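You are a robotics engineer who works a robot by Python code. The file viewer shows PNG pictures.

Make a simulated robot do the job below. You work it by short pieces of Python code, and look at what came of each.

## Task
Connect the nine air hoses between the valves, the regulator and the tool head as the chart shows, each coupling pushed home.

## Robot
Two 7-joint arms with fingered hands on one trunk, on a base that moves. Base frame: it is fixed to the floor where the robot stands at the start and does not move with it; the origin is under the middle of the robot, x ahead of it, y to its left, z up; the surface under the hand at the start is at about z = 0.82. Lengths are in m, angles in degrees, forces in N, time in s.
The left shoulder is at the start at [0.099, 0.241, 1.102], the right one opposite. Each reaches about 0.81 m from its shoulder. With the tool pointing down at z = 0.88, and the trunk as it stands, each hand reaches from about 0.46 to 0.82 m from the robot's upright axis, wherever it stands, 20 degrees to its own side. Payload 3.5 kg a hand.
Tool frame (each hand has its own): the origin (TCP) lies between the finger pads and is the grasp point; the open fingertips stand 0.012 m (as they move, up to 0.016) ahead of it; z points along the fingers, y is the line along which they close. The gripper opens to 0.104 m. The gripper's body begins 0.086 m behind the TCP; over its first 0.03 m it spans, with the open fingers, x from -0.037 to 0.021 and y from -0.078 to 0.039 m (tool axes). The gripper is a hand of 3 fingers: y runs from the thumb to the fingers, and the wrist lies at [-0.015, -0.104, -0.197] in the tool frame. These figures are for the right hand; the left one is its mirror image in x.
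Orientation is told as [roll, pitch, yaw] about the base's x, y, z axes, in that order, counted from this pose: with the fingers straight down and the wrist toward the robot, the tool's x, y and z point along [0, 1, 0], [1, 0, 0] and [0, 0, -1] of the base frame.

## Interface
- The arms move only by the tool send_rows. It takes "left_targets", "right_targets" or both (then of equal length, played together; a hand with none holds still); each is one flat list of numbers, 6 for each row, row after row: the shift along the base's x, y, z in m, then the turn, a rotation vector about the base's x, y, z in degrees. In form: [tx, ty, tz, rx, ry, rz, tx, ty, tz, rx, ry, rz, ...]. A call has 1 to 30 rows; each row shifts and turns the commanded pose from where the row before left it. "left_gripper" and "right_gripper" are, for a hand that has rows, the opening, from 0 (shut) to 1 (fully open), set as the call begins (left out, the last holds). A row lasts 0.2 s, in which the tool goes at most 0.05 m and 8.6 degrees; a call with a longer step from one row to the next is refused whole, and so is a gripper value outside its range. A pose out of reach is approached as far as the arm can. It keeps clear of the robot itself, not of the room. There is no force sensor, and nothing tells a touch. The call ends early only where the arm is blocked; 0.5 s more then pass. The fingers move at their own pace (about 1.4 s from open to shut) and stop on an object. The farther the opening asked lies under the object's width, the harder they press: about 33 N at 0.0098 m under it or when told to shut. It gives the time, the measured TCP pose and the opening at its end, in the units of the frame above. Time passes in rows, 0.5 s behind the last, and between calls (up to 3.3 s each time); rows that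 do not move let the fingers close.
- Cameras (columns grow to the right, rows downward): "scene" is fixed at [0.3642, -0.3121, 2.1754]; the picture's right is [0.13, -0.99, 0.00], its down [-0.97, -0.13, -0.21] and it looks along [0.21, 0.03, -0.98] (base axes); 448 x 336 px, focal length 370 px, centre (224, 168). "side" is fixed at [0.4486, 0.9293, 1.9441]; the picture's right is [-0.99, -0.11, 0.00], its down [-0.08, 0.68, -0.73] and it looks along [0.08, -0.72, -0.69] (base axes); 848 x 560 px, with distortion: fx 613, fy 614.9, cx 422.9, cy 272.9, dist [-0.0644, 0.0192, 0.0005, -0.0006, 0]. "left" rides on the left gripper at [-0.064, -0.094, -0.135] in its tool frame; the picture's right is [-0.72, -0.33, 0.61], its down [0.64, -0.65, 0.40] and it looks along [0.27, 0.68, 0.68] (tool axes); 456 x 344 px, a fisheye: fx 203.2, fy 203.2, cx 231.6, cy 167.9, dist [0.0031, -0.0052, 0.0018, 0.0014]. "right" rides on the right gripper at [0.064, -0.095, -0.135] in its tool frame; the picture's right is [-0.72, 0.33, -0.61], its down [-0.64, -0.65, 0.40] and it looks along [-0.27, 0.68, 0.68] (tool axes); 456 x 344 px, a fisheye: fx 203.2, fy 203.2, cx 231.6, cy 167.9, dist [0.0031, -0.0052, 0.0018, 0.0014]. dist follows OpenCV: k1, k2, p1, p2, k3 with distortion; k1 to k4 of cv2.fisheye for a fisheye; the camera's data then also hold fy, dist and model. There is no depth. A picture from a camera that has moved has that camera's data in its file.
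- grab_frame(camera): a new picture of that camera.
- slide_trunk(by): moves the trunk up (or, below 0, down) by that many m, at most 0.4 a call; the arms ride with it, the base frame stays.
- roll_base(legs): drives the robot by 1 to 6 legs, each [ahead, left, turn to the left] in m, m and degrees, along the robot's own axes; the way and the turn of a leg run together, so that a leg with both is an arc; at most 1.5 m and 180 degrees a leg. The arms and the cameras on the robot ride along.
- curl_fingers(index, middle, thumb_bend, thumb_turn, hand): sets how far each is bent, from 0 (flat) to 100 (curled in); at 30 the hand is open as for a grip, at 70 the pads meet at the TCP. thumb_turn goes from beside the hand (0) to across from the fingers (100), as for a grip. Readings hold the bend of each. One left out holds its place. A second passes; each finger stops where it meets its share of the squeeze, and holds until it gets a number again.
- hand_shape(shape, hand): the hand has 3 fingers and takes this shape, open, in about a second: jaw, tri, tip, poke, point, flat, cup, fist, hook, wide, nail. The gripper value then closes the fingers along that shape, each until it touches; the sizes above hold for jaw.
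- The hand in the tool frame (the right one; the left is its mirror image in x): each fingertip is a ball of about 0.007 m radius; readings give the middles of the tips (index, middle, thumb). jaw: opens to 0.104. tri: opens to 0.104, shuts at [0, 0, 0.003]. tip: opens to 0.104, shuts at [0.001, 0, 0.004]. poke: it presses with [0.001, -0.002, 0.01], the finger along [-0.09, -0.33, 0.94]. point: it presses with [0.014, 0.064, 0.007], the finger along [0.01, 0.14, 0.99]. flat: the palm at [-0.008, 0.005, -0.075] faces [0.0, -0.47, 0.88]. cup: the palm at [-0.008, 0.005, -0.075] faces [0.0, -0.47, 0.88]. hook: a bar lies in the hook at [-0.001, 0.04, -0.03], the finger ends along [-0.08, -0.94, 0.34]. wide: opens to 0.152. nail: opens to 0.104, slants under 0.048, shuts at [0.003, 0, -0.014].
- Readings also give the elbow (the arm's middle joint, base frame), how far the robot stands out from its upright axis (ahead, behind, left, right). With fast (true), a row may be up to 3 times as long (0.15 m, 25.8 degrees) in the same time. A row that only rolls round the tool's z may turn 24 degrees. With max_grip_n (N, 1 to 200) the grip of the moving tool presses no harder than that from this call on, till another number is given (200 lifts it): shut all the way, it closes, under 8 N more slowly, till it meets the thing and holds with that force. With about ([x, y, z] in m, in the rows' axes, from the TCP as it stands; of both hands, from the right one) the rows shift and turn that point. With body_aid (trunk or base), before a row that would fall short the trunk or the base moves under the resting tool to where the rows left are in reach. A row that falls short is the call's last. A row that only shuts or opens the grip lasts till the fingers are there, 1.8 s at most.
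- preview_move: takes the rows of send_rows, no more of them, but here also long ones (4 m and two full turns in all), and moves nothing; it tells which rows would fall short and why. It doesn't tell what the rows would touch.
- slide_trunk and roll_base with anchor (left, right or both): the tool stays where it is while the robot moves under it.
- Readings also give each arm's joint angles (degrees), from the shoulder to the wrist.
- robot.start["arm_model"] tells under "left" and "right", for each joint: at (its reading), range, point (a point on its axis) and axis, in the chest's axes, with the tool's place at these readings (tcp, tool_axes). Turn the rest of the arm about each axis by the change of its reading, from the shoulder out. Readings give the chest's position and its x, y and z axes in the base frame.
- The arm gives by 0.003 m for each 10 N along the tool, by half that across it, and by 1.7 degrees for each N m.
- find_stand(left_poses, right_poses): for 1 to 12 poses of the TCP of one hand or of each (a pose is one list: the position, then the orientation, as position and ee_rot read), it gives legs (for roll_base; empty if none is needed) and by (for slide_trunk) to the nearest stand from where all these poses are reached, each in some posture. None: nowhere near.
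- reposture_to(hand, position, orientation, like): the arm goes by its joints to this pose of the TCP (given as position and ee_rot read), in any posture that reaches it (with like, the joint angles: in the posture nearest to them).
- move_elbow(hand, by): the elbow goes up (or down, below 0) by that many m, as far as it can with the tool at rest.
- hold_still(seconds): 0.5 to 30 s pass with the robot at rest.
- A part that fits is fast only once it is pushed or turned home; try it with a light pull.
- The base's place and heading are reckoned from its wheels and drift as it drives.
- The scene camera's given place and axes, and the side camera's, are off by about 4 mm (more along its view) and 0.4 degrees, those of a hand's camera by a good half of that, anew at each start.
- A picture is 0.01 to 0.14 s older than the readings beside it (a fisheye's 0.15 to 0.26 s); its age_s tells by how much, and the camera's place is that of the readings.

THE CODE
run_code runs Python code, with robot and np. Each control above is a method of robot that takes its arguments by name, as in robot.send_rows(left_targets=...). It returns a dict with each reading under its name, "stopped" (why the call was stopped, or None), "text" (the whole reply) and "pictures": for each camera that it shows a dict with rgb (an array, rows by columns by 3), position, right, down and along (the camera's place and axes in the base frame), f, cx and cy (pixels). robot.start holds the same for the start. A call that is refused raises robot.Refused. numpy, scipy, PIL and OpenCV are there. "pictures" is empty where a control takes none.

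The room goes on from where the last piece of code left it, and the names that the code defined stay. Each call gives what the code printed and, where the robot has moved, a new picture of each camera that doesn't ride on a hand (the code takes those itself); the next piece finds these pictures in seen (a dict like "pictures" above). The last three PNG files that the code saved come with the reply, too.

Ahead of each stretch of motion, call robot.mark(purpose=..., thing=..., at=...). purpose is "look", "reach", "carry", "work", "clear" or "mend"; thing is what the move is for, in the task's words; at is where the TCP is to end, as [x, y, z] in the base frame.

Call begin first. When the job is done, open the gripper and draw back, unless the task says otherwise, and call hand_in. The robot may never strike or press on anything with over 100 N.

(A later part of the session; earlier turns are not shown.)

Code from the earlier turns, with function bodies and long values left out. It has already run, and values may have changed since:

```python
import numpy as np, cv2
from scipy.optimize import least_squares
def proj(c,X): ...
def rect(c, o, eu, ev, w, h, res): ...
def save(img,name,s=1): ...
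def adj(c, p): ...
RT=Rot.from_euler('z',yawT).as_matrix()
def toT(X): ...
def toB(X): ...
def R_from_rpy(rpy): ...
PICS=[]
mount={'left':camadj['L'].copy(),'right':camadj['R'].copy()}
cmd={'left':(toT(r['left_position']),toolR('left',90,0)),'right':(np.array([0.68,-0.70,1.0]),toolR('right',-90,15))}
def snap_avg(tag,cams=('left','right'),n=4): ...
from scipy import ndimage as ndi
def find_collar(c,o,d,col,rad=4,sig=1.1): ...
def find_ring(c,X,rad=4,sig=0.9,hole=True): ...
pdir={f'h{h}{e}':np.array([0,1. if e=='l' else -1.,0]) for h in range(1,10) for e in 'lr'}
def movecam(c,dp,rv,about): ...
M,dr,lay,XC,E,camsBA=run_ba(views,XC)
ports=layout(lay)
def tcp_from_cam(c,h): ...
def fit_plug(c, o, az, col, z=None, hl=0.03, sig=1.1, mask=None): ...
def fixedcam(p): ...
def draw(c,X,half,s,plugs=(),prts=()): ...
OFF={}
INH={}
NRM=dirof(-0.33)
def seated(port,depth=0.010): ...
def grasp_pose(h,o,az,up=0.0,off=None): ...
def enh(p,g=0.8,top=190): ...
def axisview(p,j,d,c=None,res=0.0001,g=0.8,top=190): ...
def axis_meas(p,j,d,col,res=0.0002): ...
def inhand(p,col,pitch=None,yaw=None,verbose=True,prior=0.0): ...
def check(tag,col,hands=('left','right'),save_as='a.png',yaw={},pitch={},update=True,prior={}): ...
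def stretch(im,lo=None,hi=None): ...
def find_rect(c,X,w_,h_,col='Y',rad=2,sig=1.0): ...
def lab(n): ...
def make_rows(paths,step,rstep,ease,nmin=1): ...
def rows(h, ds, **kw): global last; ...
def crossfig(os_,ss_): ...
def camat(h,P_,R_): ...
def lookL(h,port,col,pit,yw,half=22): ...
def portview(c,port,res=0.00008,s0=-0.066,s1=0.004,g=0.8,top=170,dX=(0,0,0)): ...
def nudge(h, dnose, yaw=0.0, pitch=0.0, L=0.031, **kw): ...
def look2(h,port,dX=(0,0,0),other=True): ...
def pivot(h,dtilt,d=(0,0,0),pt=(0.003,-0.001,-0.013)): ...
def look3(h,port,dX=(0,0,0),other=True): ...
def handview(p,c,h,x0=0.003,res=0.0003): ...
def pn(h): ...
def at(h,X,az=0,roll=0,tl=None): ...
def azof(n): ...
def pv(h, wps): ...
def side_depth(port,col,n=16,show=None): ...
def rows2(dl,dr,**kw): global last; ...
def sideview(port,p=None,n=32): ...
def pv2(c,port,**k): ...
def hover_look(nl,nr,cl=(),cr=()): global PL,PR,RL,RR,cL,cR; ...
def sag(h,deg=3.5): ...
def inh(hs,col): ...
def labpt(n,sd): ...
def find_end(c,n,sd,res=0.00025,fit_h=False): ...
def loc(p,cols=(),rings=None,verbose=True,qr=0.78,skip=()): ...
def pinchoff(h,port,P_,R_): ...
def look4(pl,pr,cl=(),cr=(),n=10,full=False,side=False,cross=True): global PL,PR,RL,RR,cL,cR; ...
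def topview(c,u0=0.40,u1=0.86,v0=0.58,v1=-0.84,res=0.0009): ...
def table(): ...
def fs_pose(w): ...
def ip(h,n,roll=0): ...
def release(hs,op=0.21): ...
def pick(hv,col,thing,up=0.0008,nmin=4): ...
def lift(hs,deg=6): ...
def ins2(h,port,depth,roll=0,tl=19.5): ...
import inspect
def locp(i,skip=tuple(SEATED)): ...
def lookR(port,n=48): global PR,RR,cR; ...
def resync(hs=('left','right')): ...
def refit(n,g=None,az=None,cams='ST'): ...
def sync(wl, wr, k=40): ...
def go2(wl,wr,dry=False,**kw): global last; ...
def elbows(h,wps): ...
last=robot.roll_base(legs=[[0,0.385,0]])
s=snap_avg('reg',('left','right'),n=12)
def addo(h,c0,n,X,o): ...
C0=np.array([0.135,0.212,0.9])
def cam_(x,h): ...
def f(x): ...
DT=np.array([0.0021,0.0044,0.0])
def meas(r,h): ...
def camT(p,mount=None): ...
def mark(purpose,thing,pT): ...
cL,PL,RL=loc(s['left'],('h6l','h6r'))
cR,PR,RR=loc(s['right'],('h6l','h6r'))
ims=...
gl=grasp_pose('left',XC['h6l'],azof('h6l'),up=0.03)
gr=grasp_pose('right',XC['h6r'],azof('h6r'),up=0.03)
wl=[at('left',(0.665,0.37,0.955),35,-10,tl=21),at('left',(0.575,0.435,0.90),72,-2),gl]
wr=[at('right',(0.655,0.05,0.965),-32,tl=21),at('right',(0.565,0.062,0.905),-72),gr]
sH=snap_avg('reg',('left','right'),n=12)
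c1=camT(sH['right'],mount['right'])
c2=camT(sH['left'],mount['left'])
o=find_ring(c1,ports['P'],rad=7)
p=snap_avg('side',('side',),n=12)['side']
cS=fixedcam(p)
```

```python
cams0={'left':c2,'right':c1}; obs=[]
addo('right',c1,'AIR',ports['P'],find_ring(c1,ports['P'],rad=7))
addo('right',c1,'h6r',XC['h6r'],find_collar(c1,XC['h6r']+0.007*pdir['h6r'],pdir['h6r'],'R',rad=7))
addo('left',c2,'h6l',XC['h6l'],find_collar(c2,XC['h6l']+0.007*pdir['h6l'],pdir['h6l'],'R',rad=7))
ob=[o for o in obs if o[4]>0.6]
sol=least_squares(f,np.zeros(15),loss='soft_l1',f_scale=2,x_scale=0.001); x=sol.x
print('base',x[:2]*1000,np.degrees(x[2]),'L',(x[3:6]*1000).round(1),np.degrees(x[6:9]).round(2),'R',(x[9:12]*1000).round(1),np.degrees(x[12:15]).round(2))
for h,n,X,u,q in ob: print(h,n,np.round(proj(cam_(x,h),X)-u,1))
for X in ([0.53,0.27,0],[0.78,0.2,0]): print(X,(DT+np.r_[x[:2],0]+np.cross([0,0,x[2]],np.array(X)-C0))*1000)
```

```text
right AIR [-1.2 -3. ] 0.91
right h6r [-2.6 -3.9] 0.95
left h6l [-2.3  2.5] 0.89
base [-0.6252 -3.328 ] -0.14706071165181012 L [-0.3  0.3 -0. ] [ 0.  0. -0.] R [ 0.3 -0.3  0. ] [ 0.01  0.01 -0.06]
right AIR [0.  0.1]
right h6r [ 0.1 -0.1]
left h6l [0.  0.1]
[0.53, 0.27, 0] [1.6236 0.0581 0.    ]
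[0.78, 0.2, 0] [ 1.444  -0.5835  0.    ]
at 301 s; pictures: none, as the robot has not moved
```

```python
newDT=np.array([0.0013,-0.0003,0.0])
for h in cmd: cmd[h]=(cmd[h][0]+newDT-DT,cmd[h][1])
DT=newDT
hv=hover_look('h6l','h6r',(),())
assert all(np.linalg.norm(hv[h][0]-XC[n])<0.003 for h,n in(('left','h6l'),('right','h6r')))
o,az,off=hv['left']; hv['left']=(o,89.2,off)
o,az,off=hv['right']; hv['right']=(o,-89.0,off)
pick(hv,'R','red hose plugs for AIR and P')
```

```text
left tcp [0.5271 0.4659 0.8413] -cmd [-0.4  0.6 -2.3] rot [ 0.2  0.1 -0.3] 
right tcp [0.5238 0.051  0.8415] -cmd [-2.4 -0.3 -2. ] rot [-0.  -0.1 -0.1] P(0.1,0.1)
h6l [0.5289 0.4605 0.8257] moved [0.5 0.3 0. ] az 87.3 q 0.94
h6r [0.5263 0.0648 0.8257] moved [-0.7 -0.9  0. ] az -87.9 q 0.94
t=303.8 n=0 left pos [0.5287 0.4672 0.8177] err_mm [-0.7 -2.5  2.2] rot_err [-0.1  0.  -0.1] gap 0.009 bend [74.0, 97.0, 50.0, 100.0] q [20, 41, -41, 139, -4, -105, 39]
t=303.8 n=0 right pos [0.5267 0.0551 0.8164] err_mm [-2.2 -0.4  1.2] rot_err [-0.1 -0.1 -0.1] gap 0.0096 bend [74.0, 97.0, 50.0, 100.0] q [82, 29, -108, 132, 28, -110, 95]
   tips [[-0.003, 0.0117, -0.0137], [0.0079, -0.0038, -0.0532], [-0.0019, -0.0137, -0.0151]]
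   tips [[0.0047, 0.011, -0.0141], [-0.0085, -0.0045, -0.0534], [0.003, -0.0127, -0.0145]]
   left off [1.5 0.  1.2] y0 -1.0 | hose t 0.0 0.4 sil -8.0 (0.20) | yaw hose 3.2 long 0.4 -> 0.7 q 0.96
left [ 0.0036 -0.0009 -0.011 ] [0.9204 0.0121 0.3907] [[-0.003, 0.0117, -0.0137], [0.0079, -0.0038, -0.0532], [-0.0019, -0.0137, -0.0151]]
   right off [-0.4  0.   2.4] y0 -0.9 | hose t 0.3 0.5 sil -7.8 (0.08) | yaw hose 1.0 long 0.7 -> 0.6 q 0.91
right [-0.0026 -0.0008 -0.0099] [-0.9271  0.0099  0.3746] [[0.0047, 0.011, -0.0141], [-0.0085, -0.0045, -0.0534], [0.003, -0.0127, -0.0145]]
at 304 s; pictures: scene, side, b.png, a.png, c.png
```

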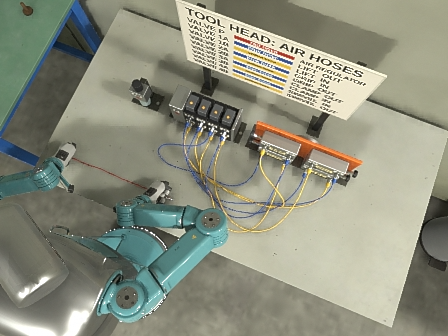

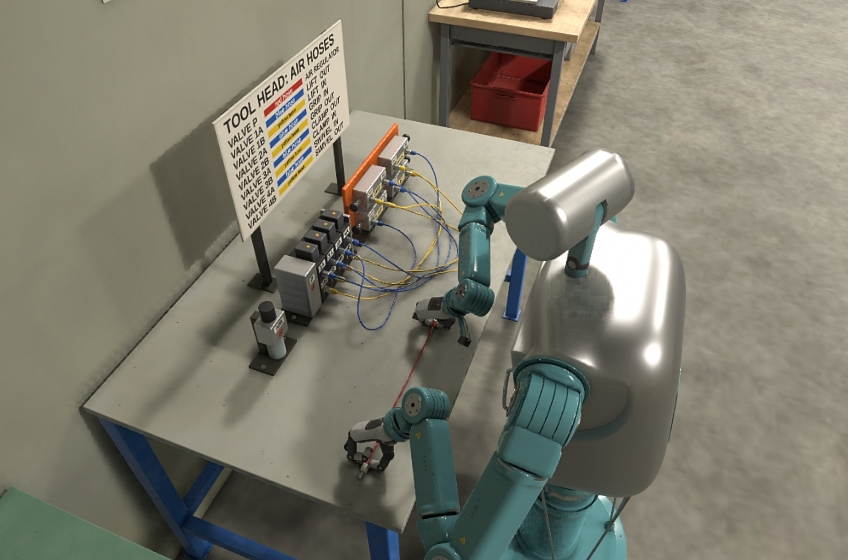

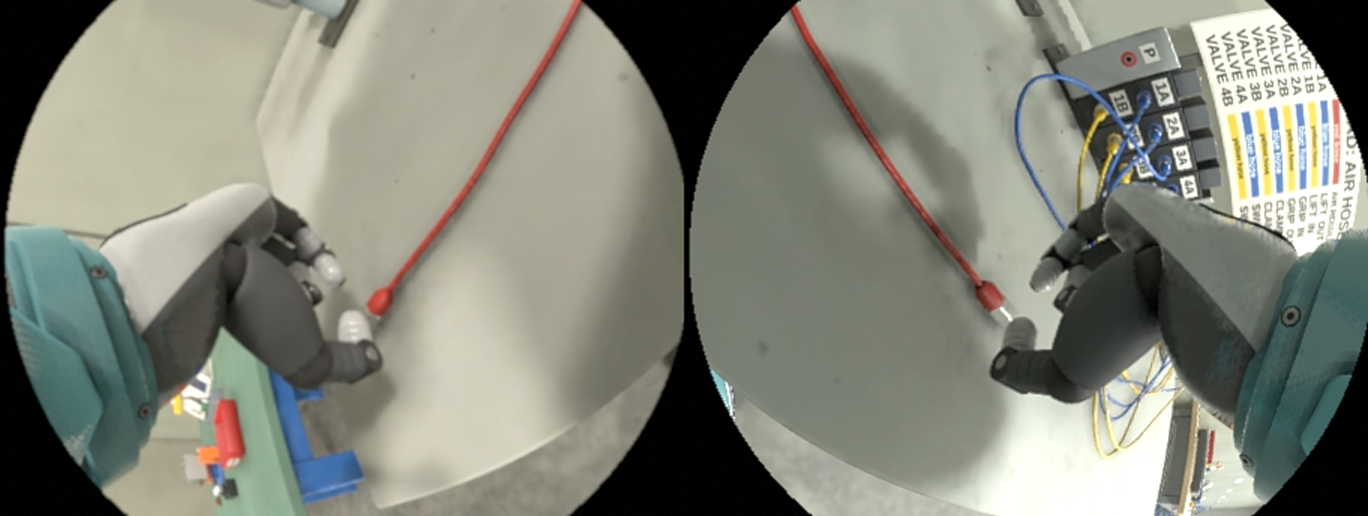

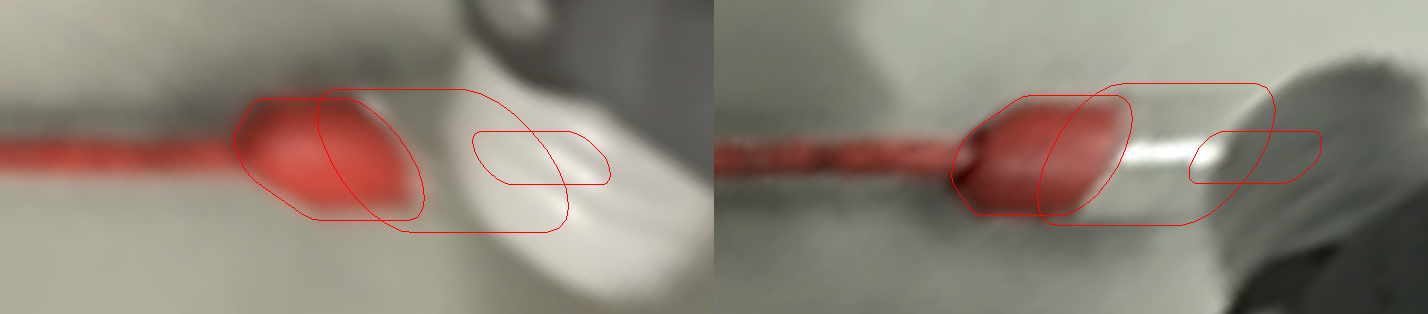

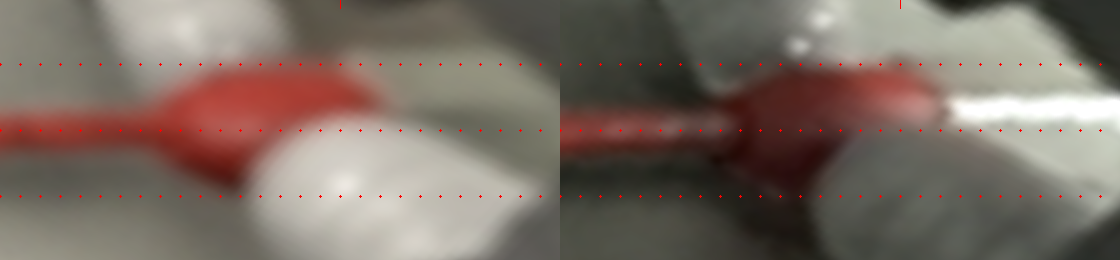

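```python
INH0=dict(INH); sag('left',8); sag('right',8)
OFF['left']=np.array([-0.002,0.0005,-0.0018]); OFF['right']=np.array([-0.001,0.0,-0.002])
fl=ins2('left','AIR',-0.007,0); fr=ins2('right','P',-0.007,-22)
INH.update(INH0)
wl=[at('left',(0.55,0.447,0.875),86),at('left',(0.605,0.41,0.925),68),at('left',(0.675,0.34,0.95),38),at('left',(0.735,0.29,0.93),8,tl=20),fl]
wr=[at('right',(0.55,0.074,0.875),-86),at('right',(0.605,0.087,0.935),-68),at('right',(0.675,0.11,0.96),-38,-10),at('right',(0.735,0.125,0.935),-8,-20,tl=20),fr]
go2(wl,wr,dry=True); elbows('left',wl); elbows('right',wr)
mark('carry','red hose to AIR and P',fl[0])
rows2([[0,-0.5,6],[0,-1,8],[1,-1.5,8]],[[0,0.5,6],[0,1,8],[1,1,8]],max_grip_n=9)
assert all(0.005<last[h+'_finger_gap'] for h in ('left','right'))
sag('left',8); sag('right',8)
go2(wl,wr,max_grip_n=12)
s=look4('AIR','P',side=False,full=True,n=16)
save(np.vstack([np.hstack([sideview('P'),sideview('AIR')]),np.hstack([pv2(cR,'1A'),pv2(cR,'2A')])]),'c.png')
```

```text
left plug el 4.5 az -0.5
right plug el 4.9 az 0.5
17 rows every row is in reach | max [(np.float64(0.035), np.float64(6.6)), (np.float64(0.034), np.float64(6.6))]
every row is in reach
left fingertips at the last pose, as now bent (base frame): [[0.81, 0.071, 0.913], [0.811, 0.086, 0.953], [0.816, 0.095, 0.914]]
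right fingertips at the last pose, as now bent (base frame): [[0.776, -0.053, 0.908], [0.775, -0.052, 0.952], [0.77, -0.074, 0.919]]
span [0.414 0.407 0.39  0.372 0.353 0.333 0.312 0.291 0.269 0.25  0.232 0.215 0.199 0.184 0.171 0.163 0.159 0.156]
left [  30.   37.  -39.  140.    3. -113.   32.] err 0.0000 elbow [0.324 0.616 0.922] wrist [0.443 0.399 1.052]
left [  43.   33.  -36.  134.   18. -107.   17.] err 0.0000 elbow [0.379 0.601 0.945] wrist [0.489 0.398 1.102]
left [ 55.  27. -38. 115.  37. -89.  -8.] err 0.0000 elbow [0.427 0.574 0.973] wrist [0.568 0.387 1.127]
left [ 64.  20. -40.  85.  61. -77. -47.] err 0.0000 elbow [0.465 0.534 1.   ] wrist [0.675 0.386 1.11 ]
left [ 69.  14. -40.  66.  67. -75. -65.] err 0.0000 elbow [0.483 0.504 1.018] wrist [0.725 0.384 1.091]
right [  88.   30. -101.  132.   36. -109.   88.] err 0.0000 elbow [ 0.484 -0.156  1.09 ] wrist [0.443 0.119 1.053]
right [ 98.  35. -96. 128.  43. -92.  65.] err 0.0000 elbow [ 0.478 -0.182  1.14 ] wrist [0.49  0.096 1.113]
right [104.  33. -94. 107.  64. -68.  18.] err 0.0000 elbow [ 0.483 -0.172  1.166] wrist [0.591 0.086 1.153]
right [101.  22. -94.  78.  85. -63. -34.] err 0.0000 elbow [ 0.505 -0.118  1.154] wrist [0.685 0.096 1.139]
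right [ 98.  15. -93.  63.  88. -63. -50.] err 0.0000 elbow [ 0.513 -0.083  1.138] wrist [0.723 0.1   1.118]
t=304.9 n=3 left pos [0.5297 0.4653 0.8371] err_mm [-0.7 -1.4 -0.4] rot_err [-0.1  0.  -0.1] gap 0.0083 bend [74.0, 98.0, 50.0, 100.0] q [23, 40, -40, 141, -2, -109, 37]
t=304.9 n=3 right pos [0.5277 0.0577 0.8367] err_mm [-2.2 -0.3 -0.5] rot_err [-0.1 -0.   0. ] gap 0.0084 bend [74.0, 99.0, 50.0, 100.0] q [87, 28, -108, 133, 34, -110, 97]
17 rows every row is in reach | max [(np.float64(0.033), np.float64(6.4)), (np.float64(0.033), np.float64(6.4))]
t=308.9 n=17 left pos [0.7755 0.2783 0.8984] err_mm [-1.4 -2.  -1.4] rot_err [0.  0.  0.2] gap 0.0071 bend [75.0, 100.0, 50.0, 100.0] q [69, 14, -40, 67, 66, -75, -64]
t=308.9 n=17 right pos [0.7733 0.1254 0.9007] err_mm [-2.4  1.5 -1. ] rot_err [-0.2  0.1 -0.2] gap 0.0074 bend [75.0, 100.0, 50.0, 100.0] q [99, 16, -96, 64, 90, -62, -49]
left tcp [0.7753 0.2787 0.8979] -cmd [-1.6 -1.6 -2. ] rot [-0.  -0.   0.1] 
right tcp [0.7736 0.1252 0.9001] -cmd [-2.1  1.3 -1.6] rot [-0.2  0.1 -0.2] 
   right pinch-port u -45.6 v 0.9 z -2.3
   left pinch-port u -44.7 v -1.5 z -4.2
at 309 s; pictures: scene, side, b.png, a.png, c.png
```

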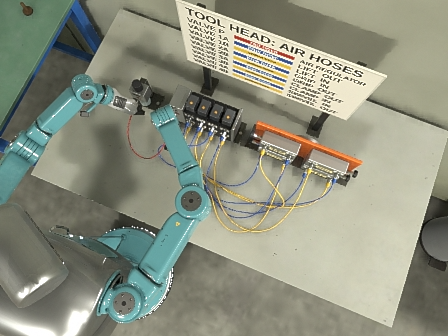

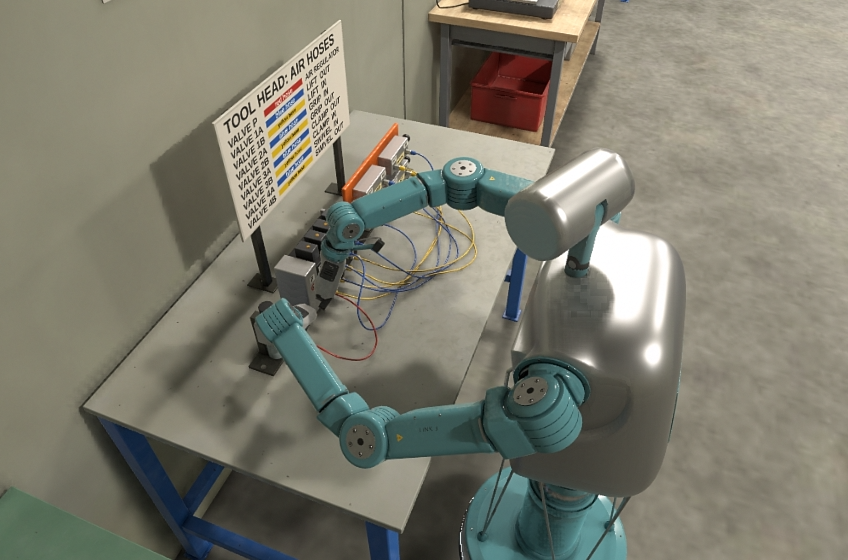

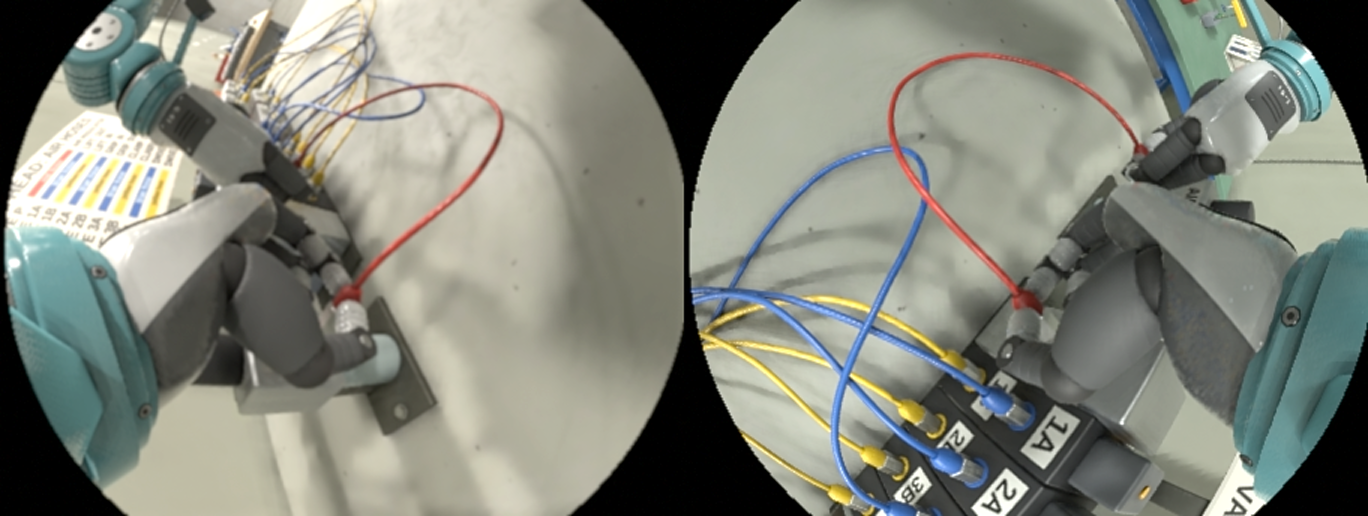

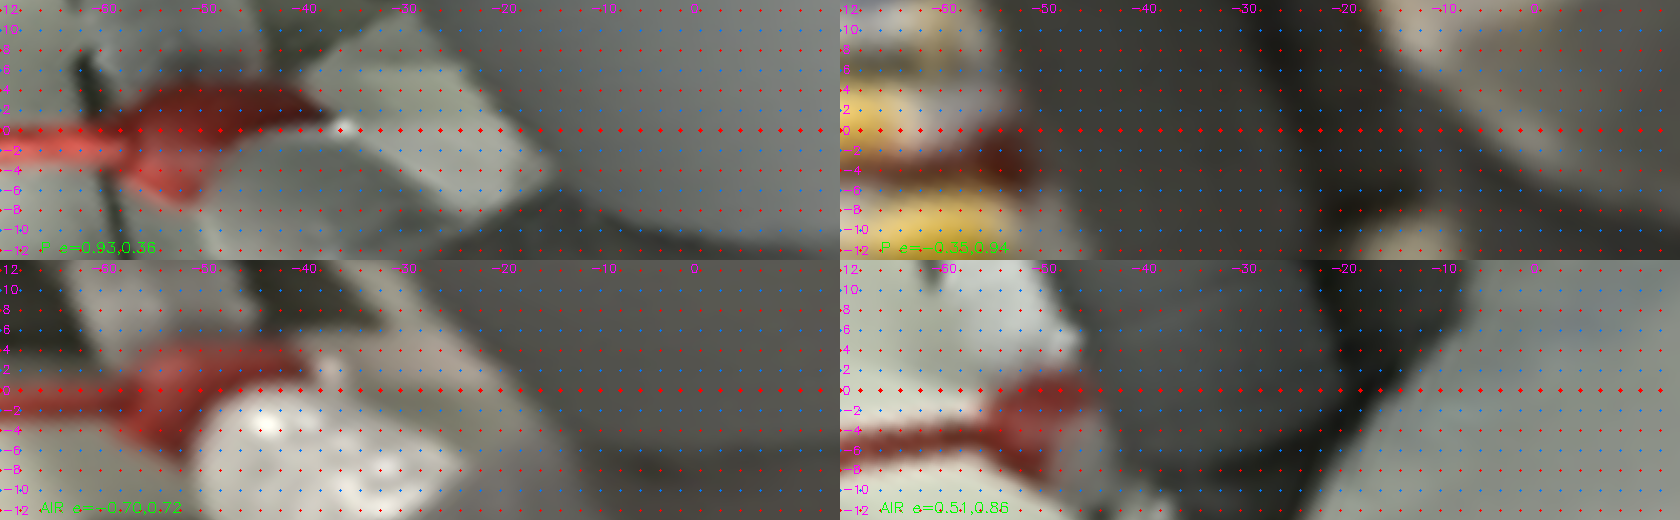

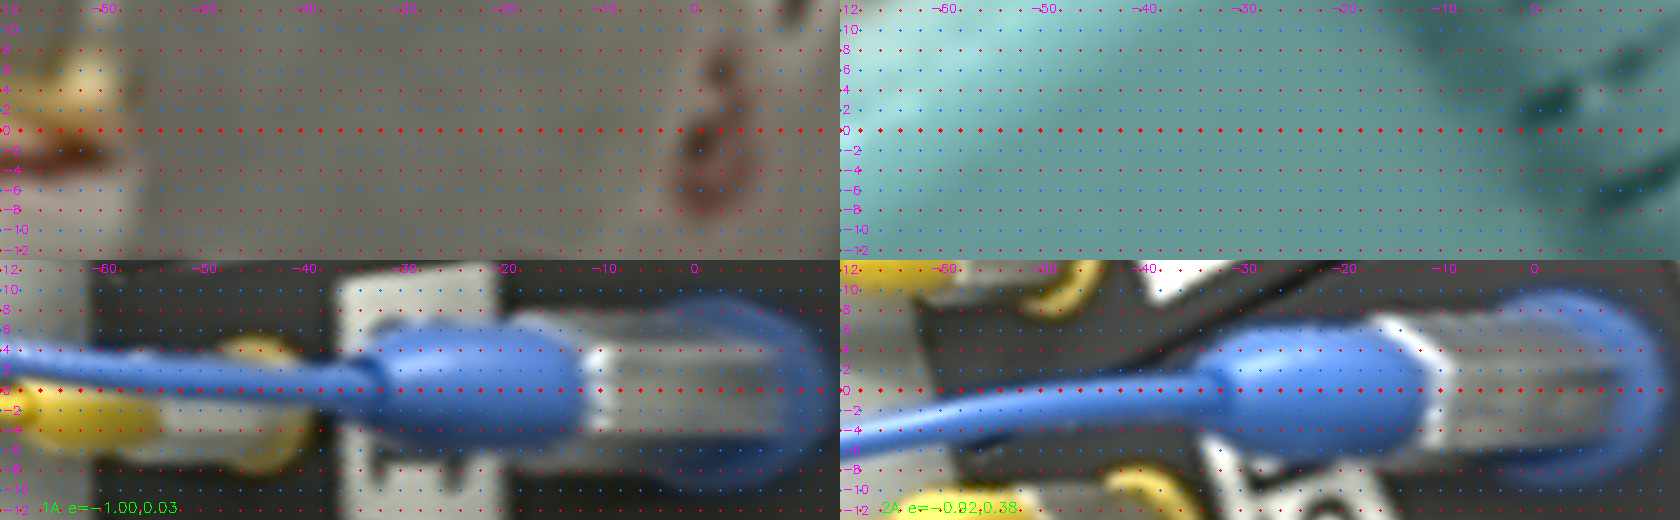

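```python
idx=[i for i,p in enumerate(PICS) if p['name']=='left' and p['tag']=='hover' and 255<p['read']['time_s']<257]; print(idx)
ref=PICS[idx[0]]; DTs=DT.copy(); DT=np.zeros(3)
cRef=camT(ref,mount['left']); DT=DTs
o=find_ring(cRef,ports['AIR'],rad=7); print(o,proj(cRef,ports['AIR']))
def face(c,port,w=0.09,h=0.11,res=0.00013,top=190,g=0.8,z0=0.065):
    im=rect(enh(c,g,top),ports[port]+[0,w/2,z0],[0,-1,0],[0,0,-1],w,h,res)
    for a in np.arange(-0.04,0.0401,0.005):
        for b in np.arange(-0.04,0.0601,0.005):
            cv2.circle(im,(int(round((w/2-a)/res)),int(round((z0-b)/res))),2 if (round(a*1000)%10==0 and round(b*1000)%10==0) else 1,(255,0,0),-1)
    for a in np.arange(-0.04,0.0401,0.01): cv2.putText(im,'%d'%round(a*1000),(int((w/2-a)/res)-10,12),0,0.4,(255,0,255),1)
    for b in np.arange(-0.04,0.0601,0.01): cv2.putText(im,'%d'%round(b*1000),(2,int((z0-b)/res)+4),0,0.4,(255,0,255),1)
    cv2.circle(im,(int(w/2/res),int(z0/res)),int(0.0033/res),(0,255,0),1)
    return im
save(np.hstack([face(cRef,'AIR'),face(cL,'AIR',top=150)]),'a.png')
```

```text
[366]
(array([198.677 ,  25.1707]), np.float64(0.7126782142721877)) [197.9316  23.8596]
at 309 s; pictures: a.png
```

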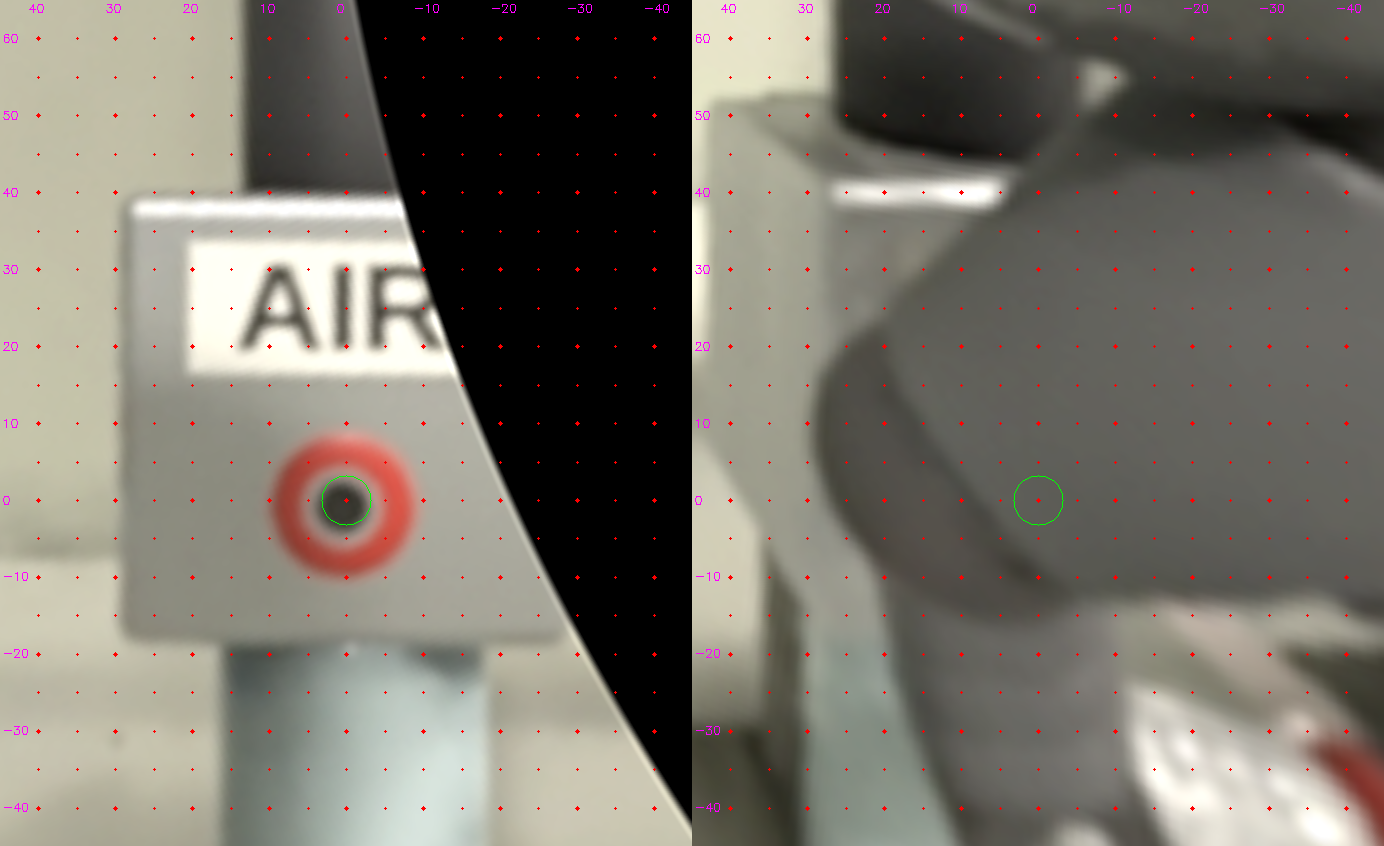

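```python
mark('work','red hose plugs into AIR and P',cmd['left'][0]+[0.012,0,0.001])
rows2([[2.3,-0.5,0.5],[2.2,-0.3,0.4],[0,0,0]],[[3.3,0.6,0.2],[3.2,0.5,0.1],[0,0,0]],max_grip_n=12)
def lookRed(n=20):
    s=look4('AIR','P',side=False,n=n)
    im=face(cL,'AIR',top=170)[100:360,:420]
    save(np.vstack([np.hstack([sideview('P',n=40),np.hstack([im,np.zeros((260,420,3),np.uint8)])]),np.hstack([pv2(cR,'1A'),pv2(cR,'2A')])]),'c.png')
    save(np.vstack([np.hstack([pv2(cR,'P',top=140),pv2(cL,'P',top=110)]),np.hstack([pv2(cL,'AIR',top=150),pv2(cR,'AIR',top=130)])]),'a.png')
    return s
s=lookRed()
```

```text
t=309.6 n=3 left pos [0.7817 0.2792 0.9003] err_mm [ 0.3 -0.2 -0.4] rot_err [0.1 0.  0.2] gap 0.0071 bend [74.0, 100.0, 50.0, 100.0] q [70, 13, -40, 65, 66, -75, -65]
t=309.6 n=3 right pos [0.7803 0.1261 0.9014] err_mm [-1.9  1.1 -0.6] rot_err [-0.2  0.1 -0.3] gap 0.0074 bend [75.0, 100.0, 50.0, 100.0] q [99, 14, -95, 61, 90, -62, -51]
left tcp [0.781  0.2794 0.8997] -cmd [-0.4 -0.  -1. ] rot [ 0.1 -0.1  0.2] 
right tcp [0.781  0.126  0.9002] -cmd [-1.2  1.  -1.8] rot [-0.2  0.1 -0.3] 
   right pinch-port u -38.2 v 1.7 z -2.2
   left pinch-port u -39.1 v -0.8 z -2.4
at 310 s; pictures: scene, side, c.png, a.png
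```

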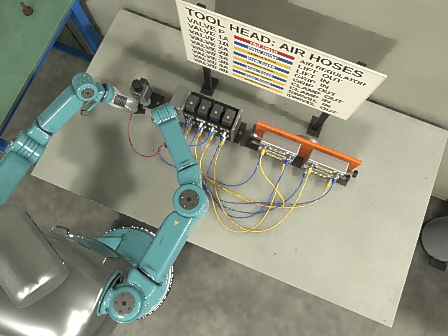

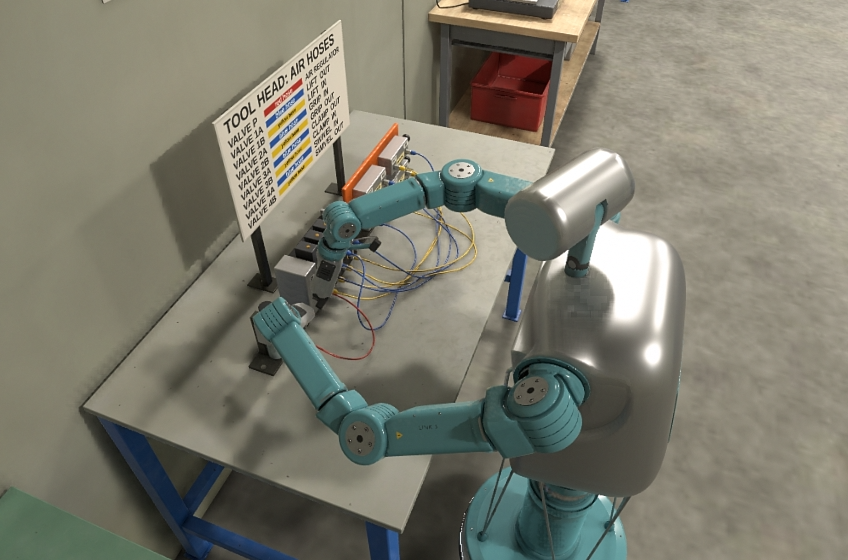

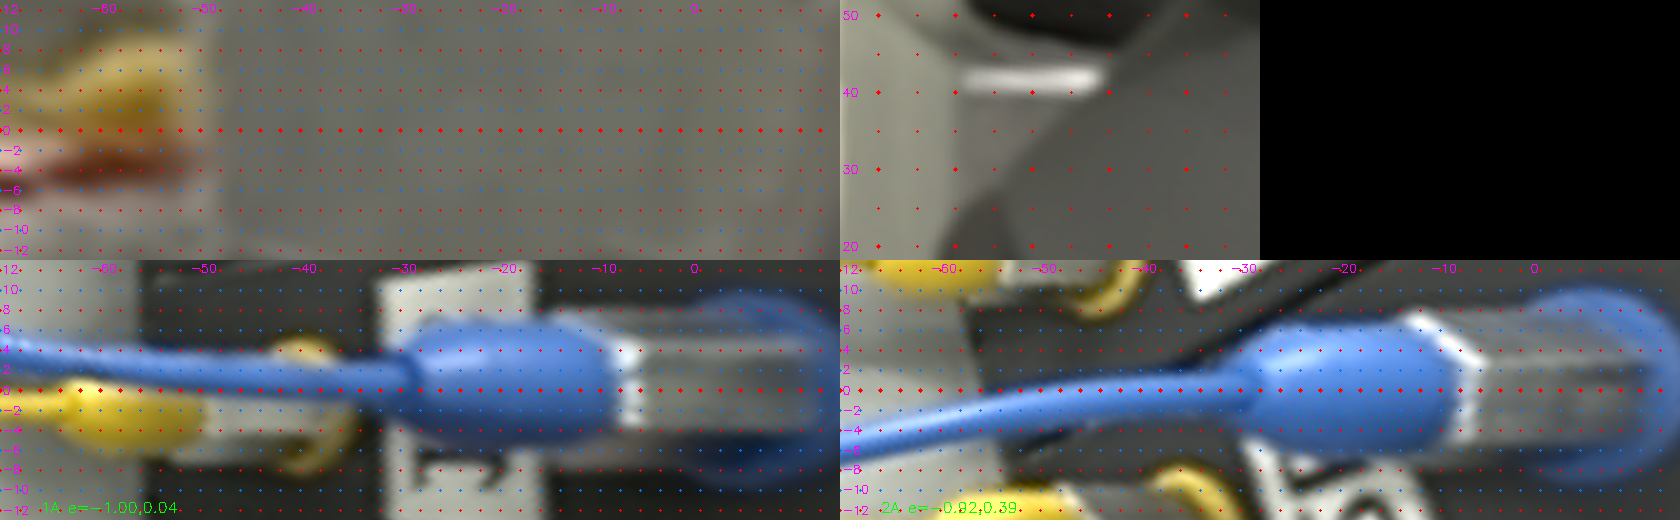

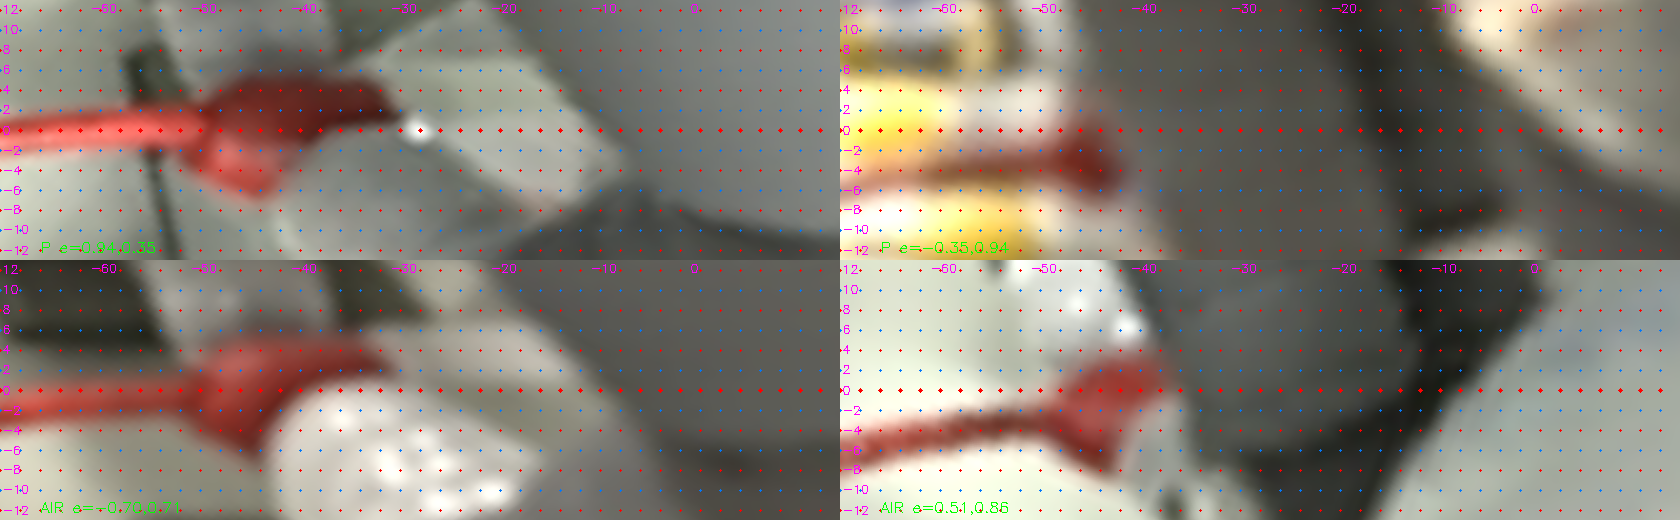

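```python
p1=snap_avg('scene',('scene',),n=64)['scene']; cT=fixedcam(p1)
a=np.hstack([pv2(cT,'AIR',top=190),pv2(cT,'P',top=190)])
b=np.hstack([draw(enh(cT,0.8,200),ports['AIR']-0.02*NRM,14,30,[],[ports['AIR']]),draw(enh(cT,0.8,200),ports['P']-0.02*NRM,14,30,[],[ports['P']])])
save(np.vstack([a,b[:,:1680]]) if b.shape[1]>=1680 else b,'a.png')
def oldloc(i,**k):
    global DT
    d=DT; DT=np.zeros(3)
    try: return loc(PICS[i],(),**k)
    finally: DT=d
refs=[i for i,p in enumerate(PICS) if p['name']=='left' and p['tag']=='chk' and (216<p['read']['time_s']<219 or 265<p['read']['time_s']<267)]; print(refs)
def plane(c,X,w,h,res): return rect(c,np.asarray(X)+[0,w/2,h/2],[0,-1,0],[0,0,-1],w,h,res)
ims=[]
for i in refs[-3:]+[None]:
    c_=cR if i is None else oldloc(i,rings=['P'])[0]
    im=plane(enh(c_,0.8,220),[0.8116,0.08,0.925],0.14,0.07,0.00018)
    for n in('P','1A','2A'): cv2.circle(im,(int((0.15-ports[n][1])/0.00018),int((0.96-ports[n][2])/0.00018)),int(0.0093/0.00018),(0,255,0),1)
    ims.append(im)
save(np.vstack([np.hstack(ims[:2]),np.hstack(ims[2:])]),'b.png')
```

```text
[314, 318, 376]
left tcp [0.7744 0.0383 0.8969] -cmd [  -7.  -241.2   -3.9] rot [22.2  0.2  0.6] P(0.1,-0.1)
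left tcp [0.7802 0.0371 0.8992] -cmd [  -1.2 -242.3   -1.5] rot [22.2  0.2  0.6] *3B(-0.4,0.9) P(-0.0,-0.1)
left tcp [ 0.7807 -0.0074  0.9002] -cmd [  -0.8 -286.8   -0.5] rot [22.1  0.2  0.1] *1A(0.4,0.9) *4B(-0.1,0.8) P(-0.0,-0.1)
at 310 s; pictures: a.png, b.png
```

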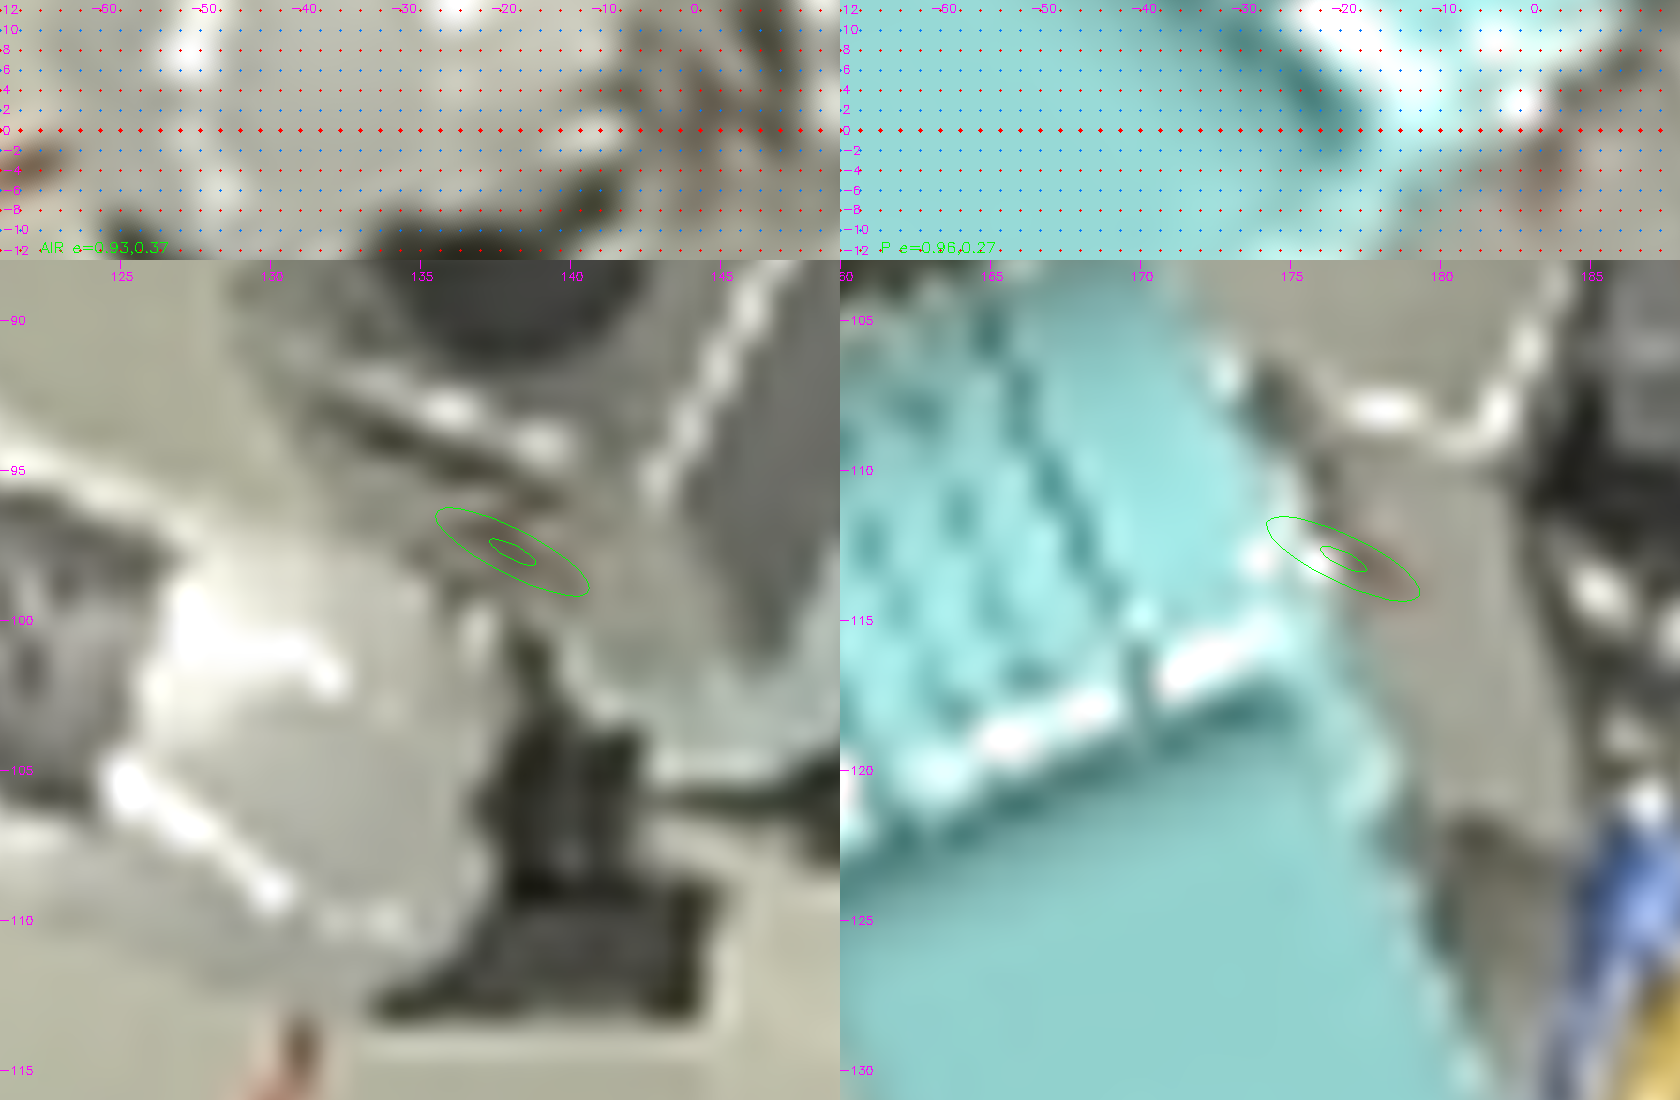

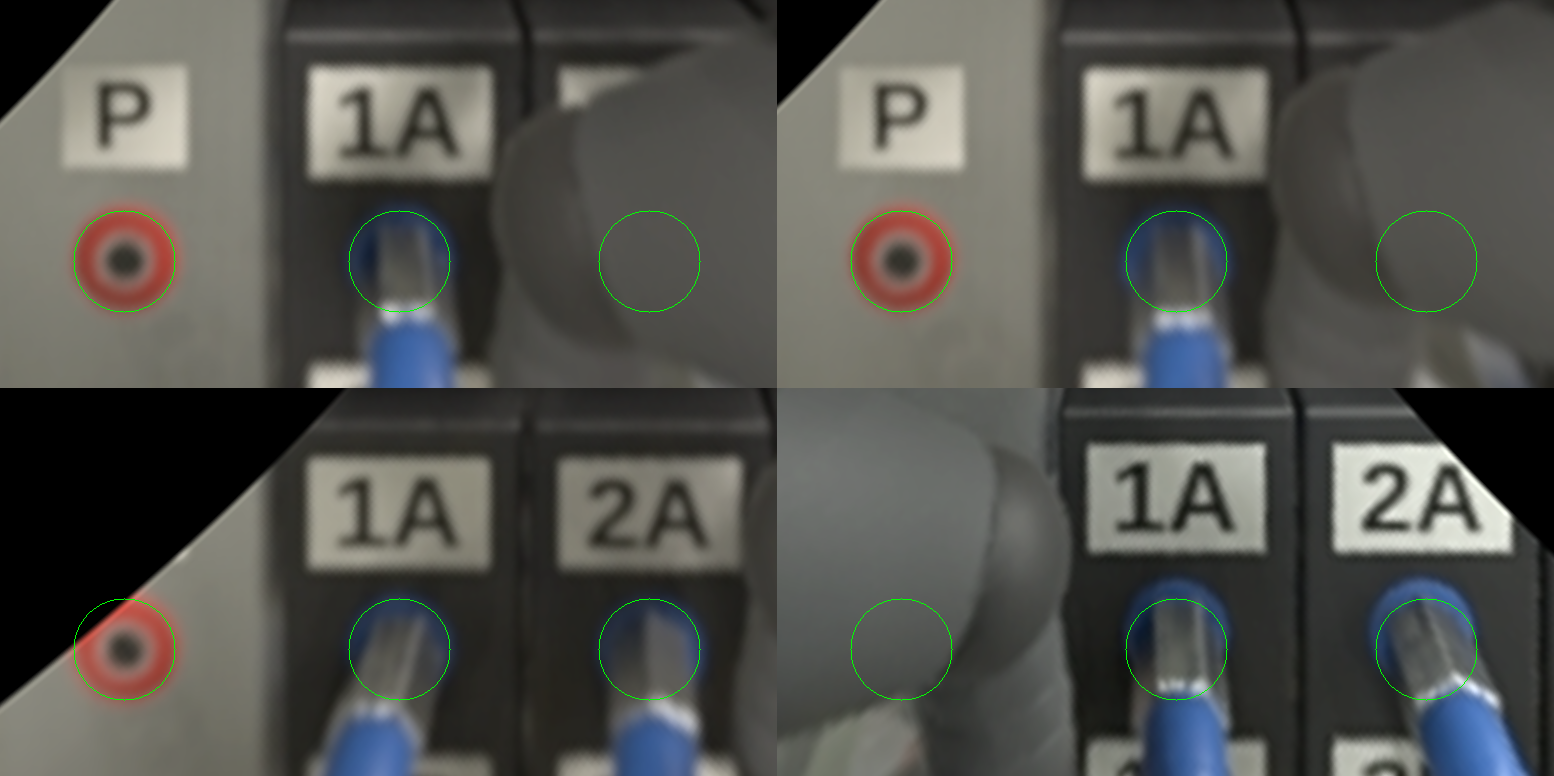

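```python
cRef2=oldloc(376,rings=['P'],verbose=False)[0]
LAB={'1A':(np.array([0.8116,0.078,0.9375]),0.040,0.027),'2A':(np.array([0.8114,0.039,0.9355]),0.026,0.022)}
def gray(im): return im.astype(np.float32).mean(2)
TPL={n:ndi.gaussian_filter(gray(plane(cRef2,X,w,h,0.0002)),1) for n,(X,w,h) in LAB.items()}
def find_lab(c,n,m=0.006):
    X,w,h=LAB[n]; im=ndi.gaussian_filter(gray(plane(c,X,w+2*m,h+2*m,0.0002)),3)
    r=cv2.matchTemplate(im,TPL[n],cv2.TM_CCOEFF_NORMED); j,i=np.unravel_index(r.argmax(),r.shape)
    if not(0<j<r.shape[0]-1 and 0<i<r.shape[1]-1): return None
    di=0.5*(r[j,i-1]-r[j,i+1])/(r[j,i-1]-2*r[j,i]+r[j,i+1]); dj=0.5*(r[j-1,i]-r[j+1,i])/(r[j-1,i]-2*r[j,i]+r[j+1,i])
    d=np.array([0,-(i+di-(r.shape[1]-1)/2)*0.0002,-(j+dj-(r.shape[0]-1)/2)*0.0002]); return proj(c,X+d),r.max(),d
def relab(c,h='right',verbose=True):
    ob=[(LAB[n][0],find_lab(c,n)) for n in LAB]; ob=[(X,o) for X,o in ob if o and o[1]>0.75]; P1,_=tcp_from_cam(c,h)
    def f(x):
        c_=movecam(c,x[:3],x[3:],P1); return np.concatenate([x[:3]/0.0014,x[3:]/0.0025]+[(proj(c_,X)-o[0])/0.25 for X,o in ob])
    x=least_squares(f,np.zeros(6),x_scale=0.001).x; c_=movecam(c,x[:3],x[3:],P1)
    if verbose: print('labels',[((o[2]*1000).round(1),round(float(o[1]),2)) for X,o in ob],'shift',(x[:3]*1000).round(1),np.degrees(x[3:]).round(2))
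    return (c_,*tcp_from_cam(c_,h))
cR2,PR2,RR2=relab(cR); pinchoff('right','P',PR2,RR2)
def edges(c):
    return np.hstack([pv3(c,(0,0.027,-0.016)),pv3(c,(0,0.027,0.0385))])
def pv3(c,dX):
    im,e=portview(c,'AIR',s0=-0.014,s1=0.07,res=0.0001,dX=dX,top=200,g=1.2); cv2.putText(im,'e=%.2f,%.2f'%(e[1],e[2]),(40,252),0,0.5,(0,255,0),1); return im
save(np.vstack([edges(cL),np.hstack([pv2(cR2,'1A'),pv2(cR2,'P',top=140)]),np.hstack([pv2(cL,'AIR',top=150),pv2(cR2,'AIR',top=130)])]),'a.png')
```

```text
labels [(array([ 0. , -0.2,  2.7]), 0.93), (array([0. , 0.7, 2.9]), 0.95)] shift [-2.3  0.2 -1.2] [ 0.02 -0.01 -0.04]
   right pinch-port u -40.4 v 1.9 z -3.4
at 310 s; pictures: a.png
```

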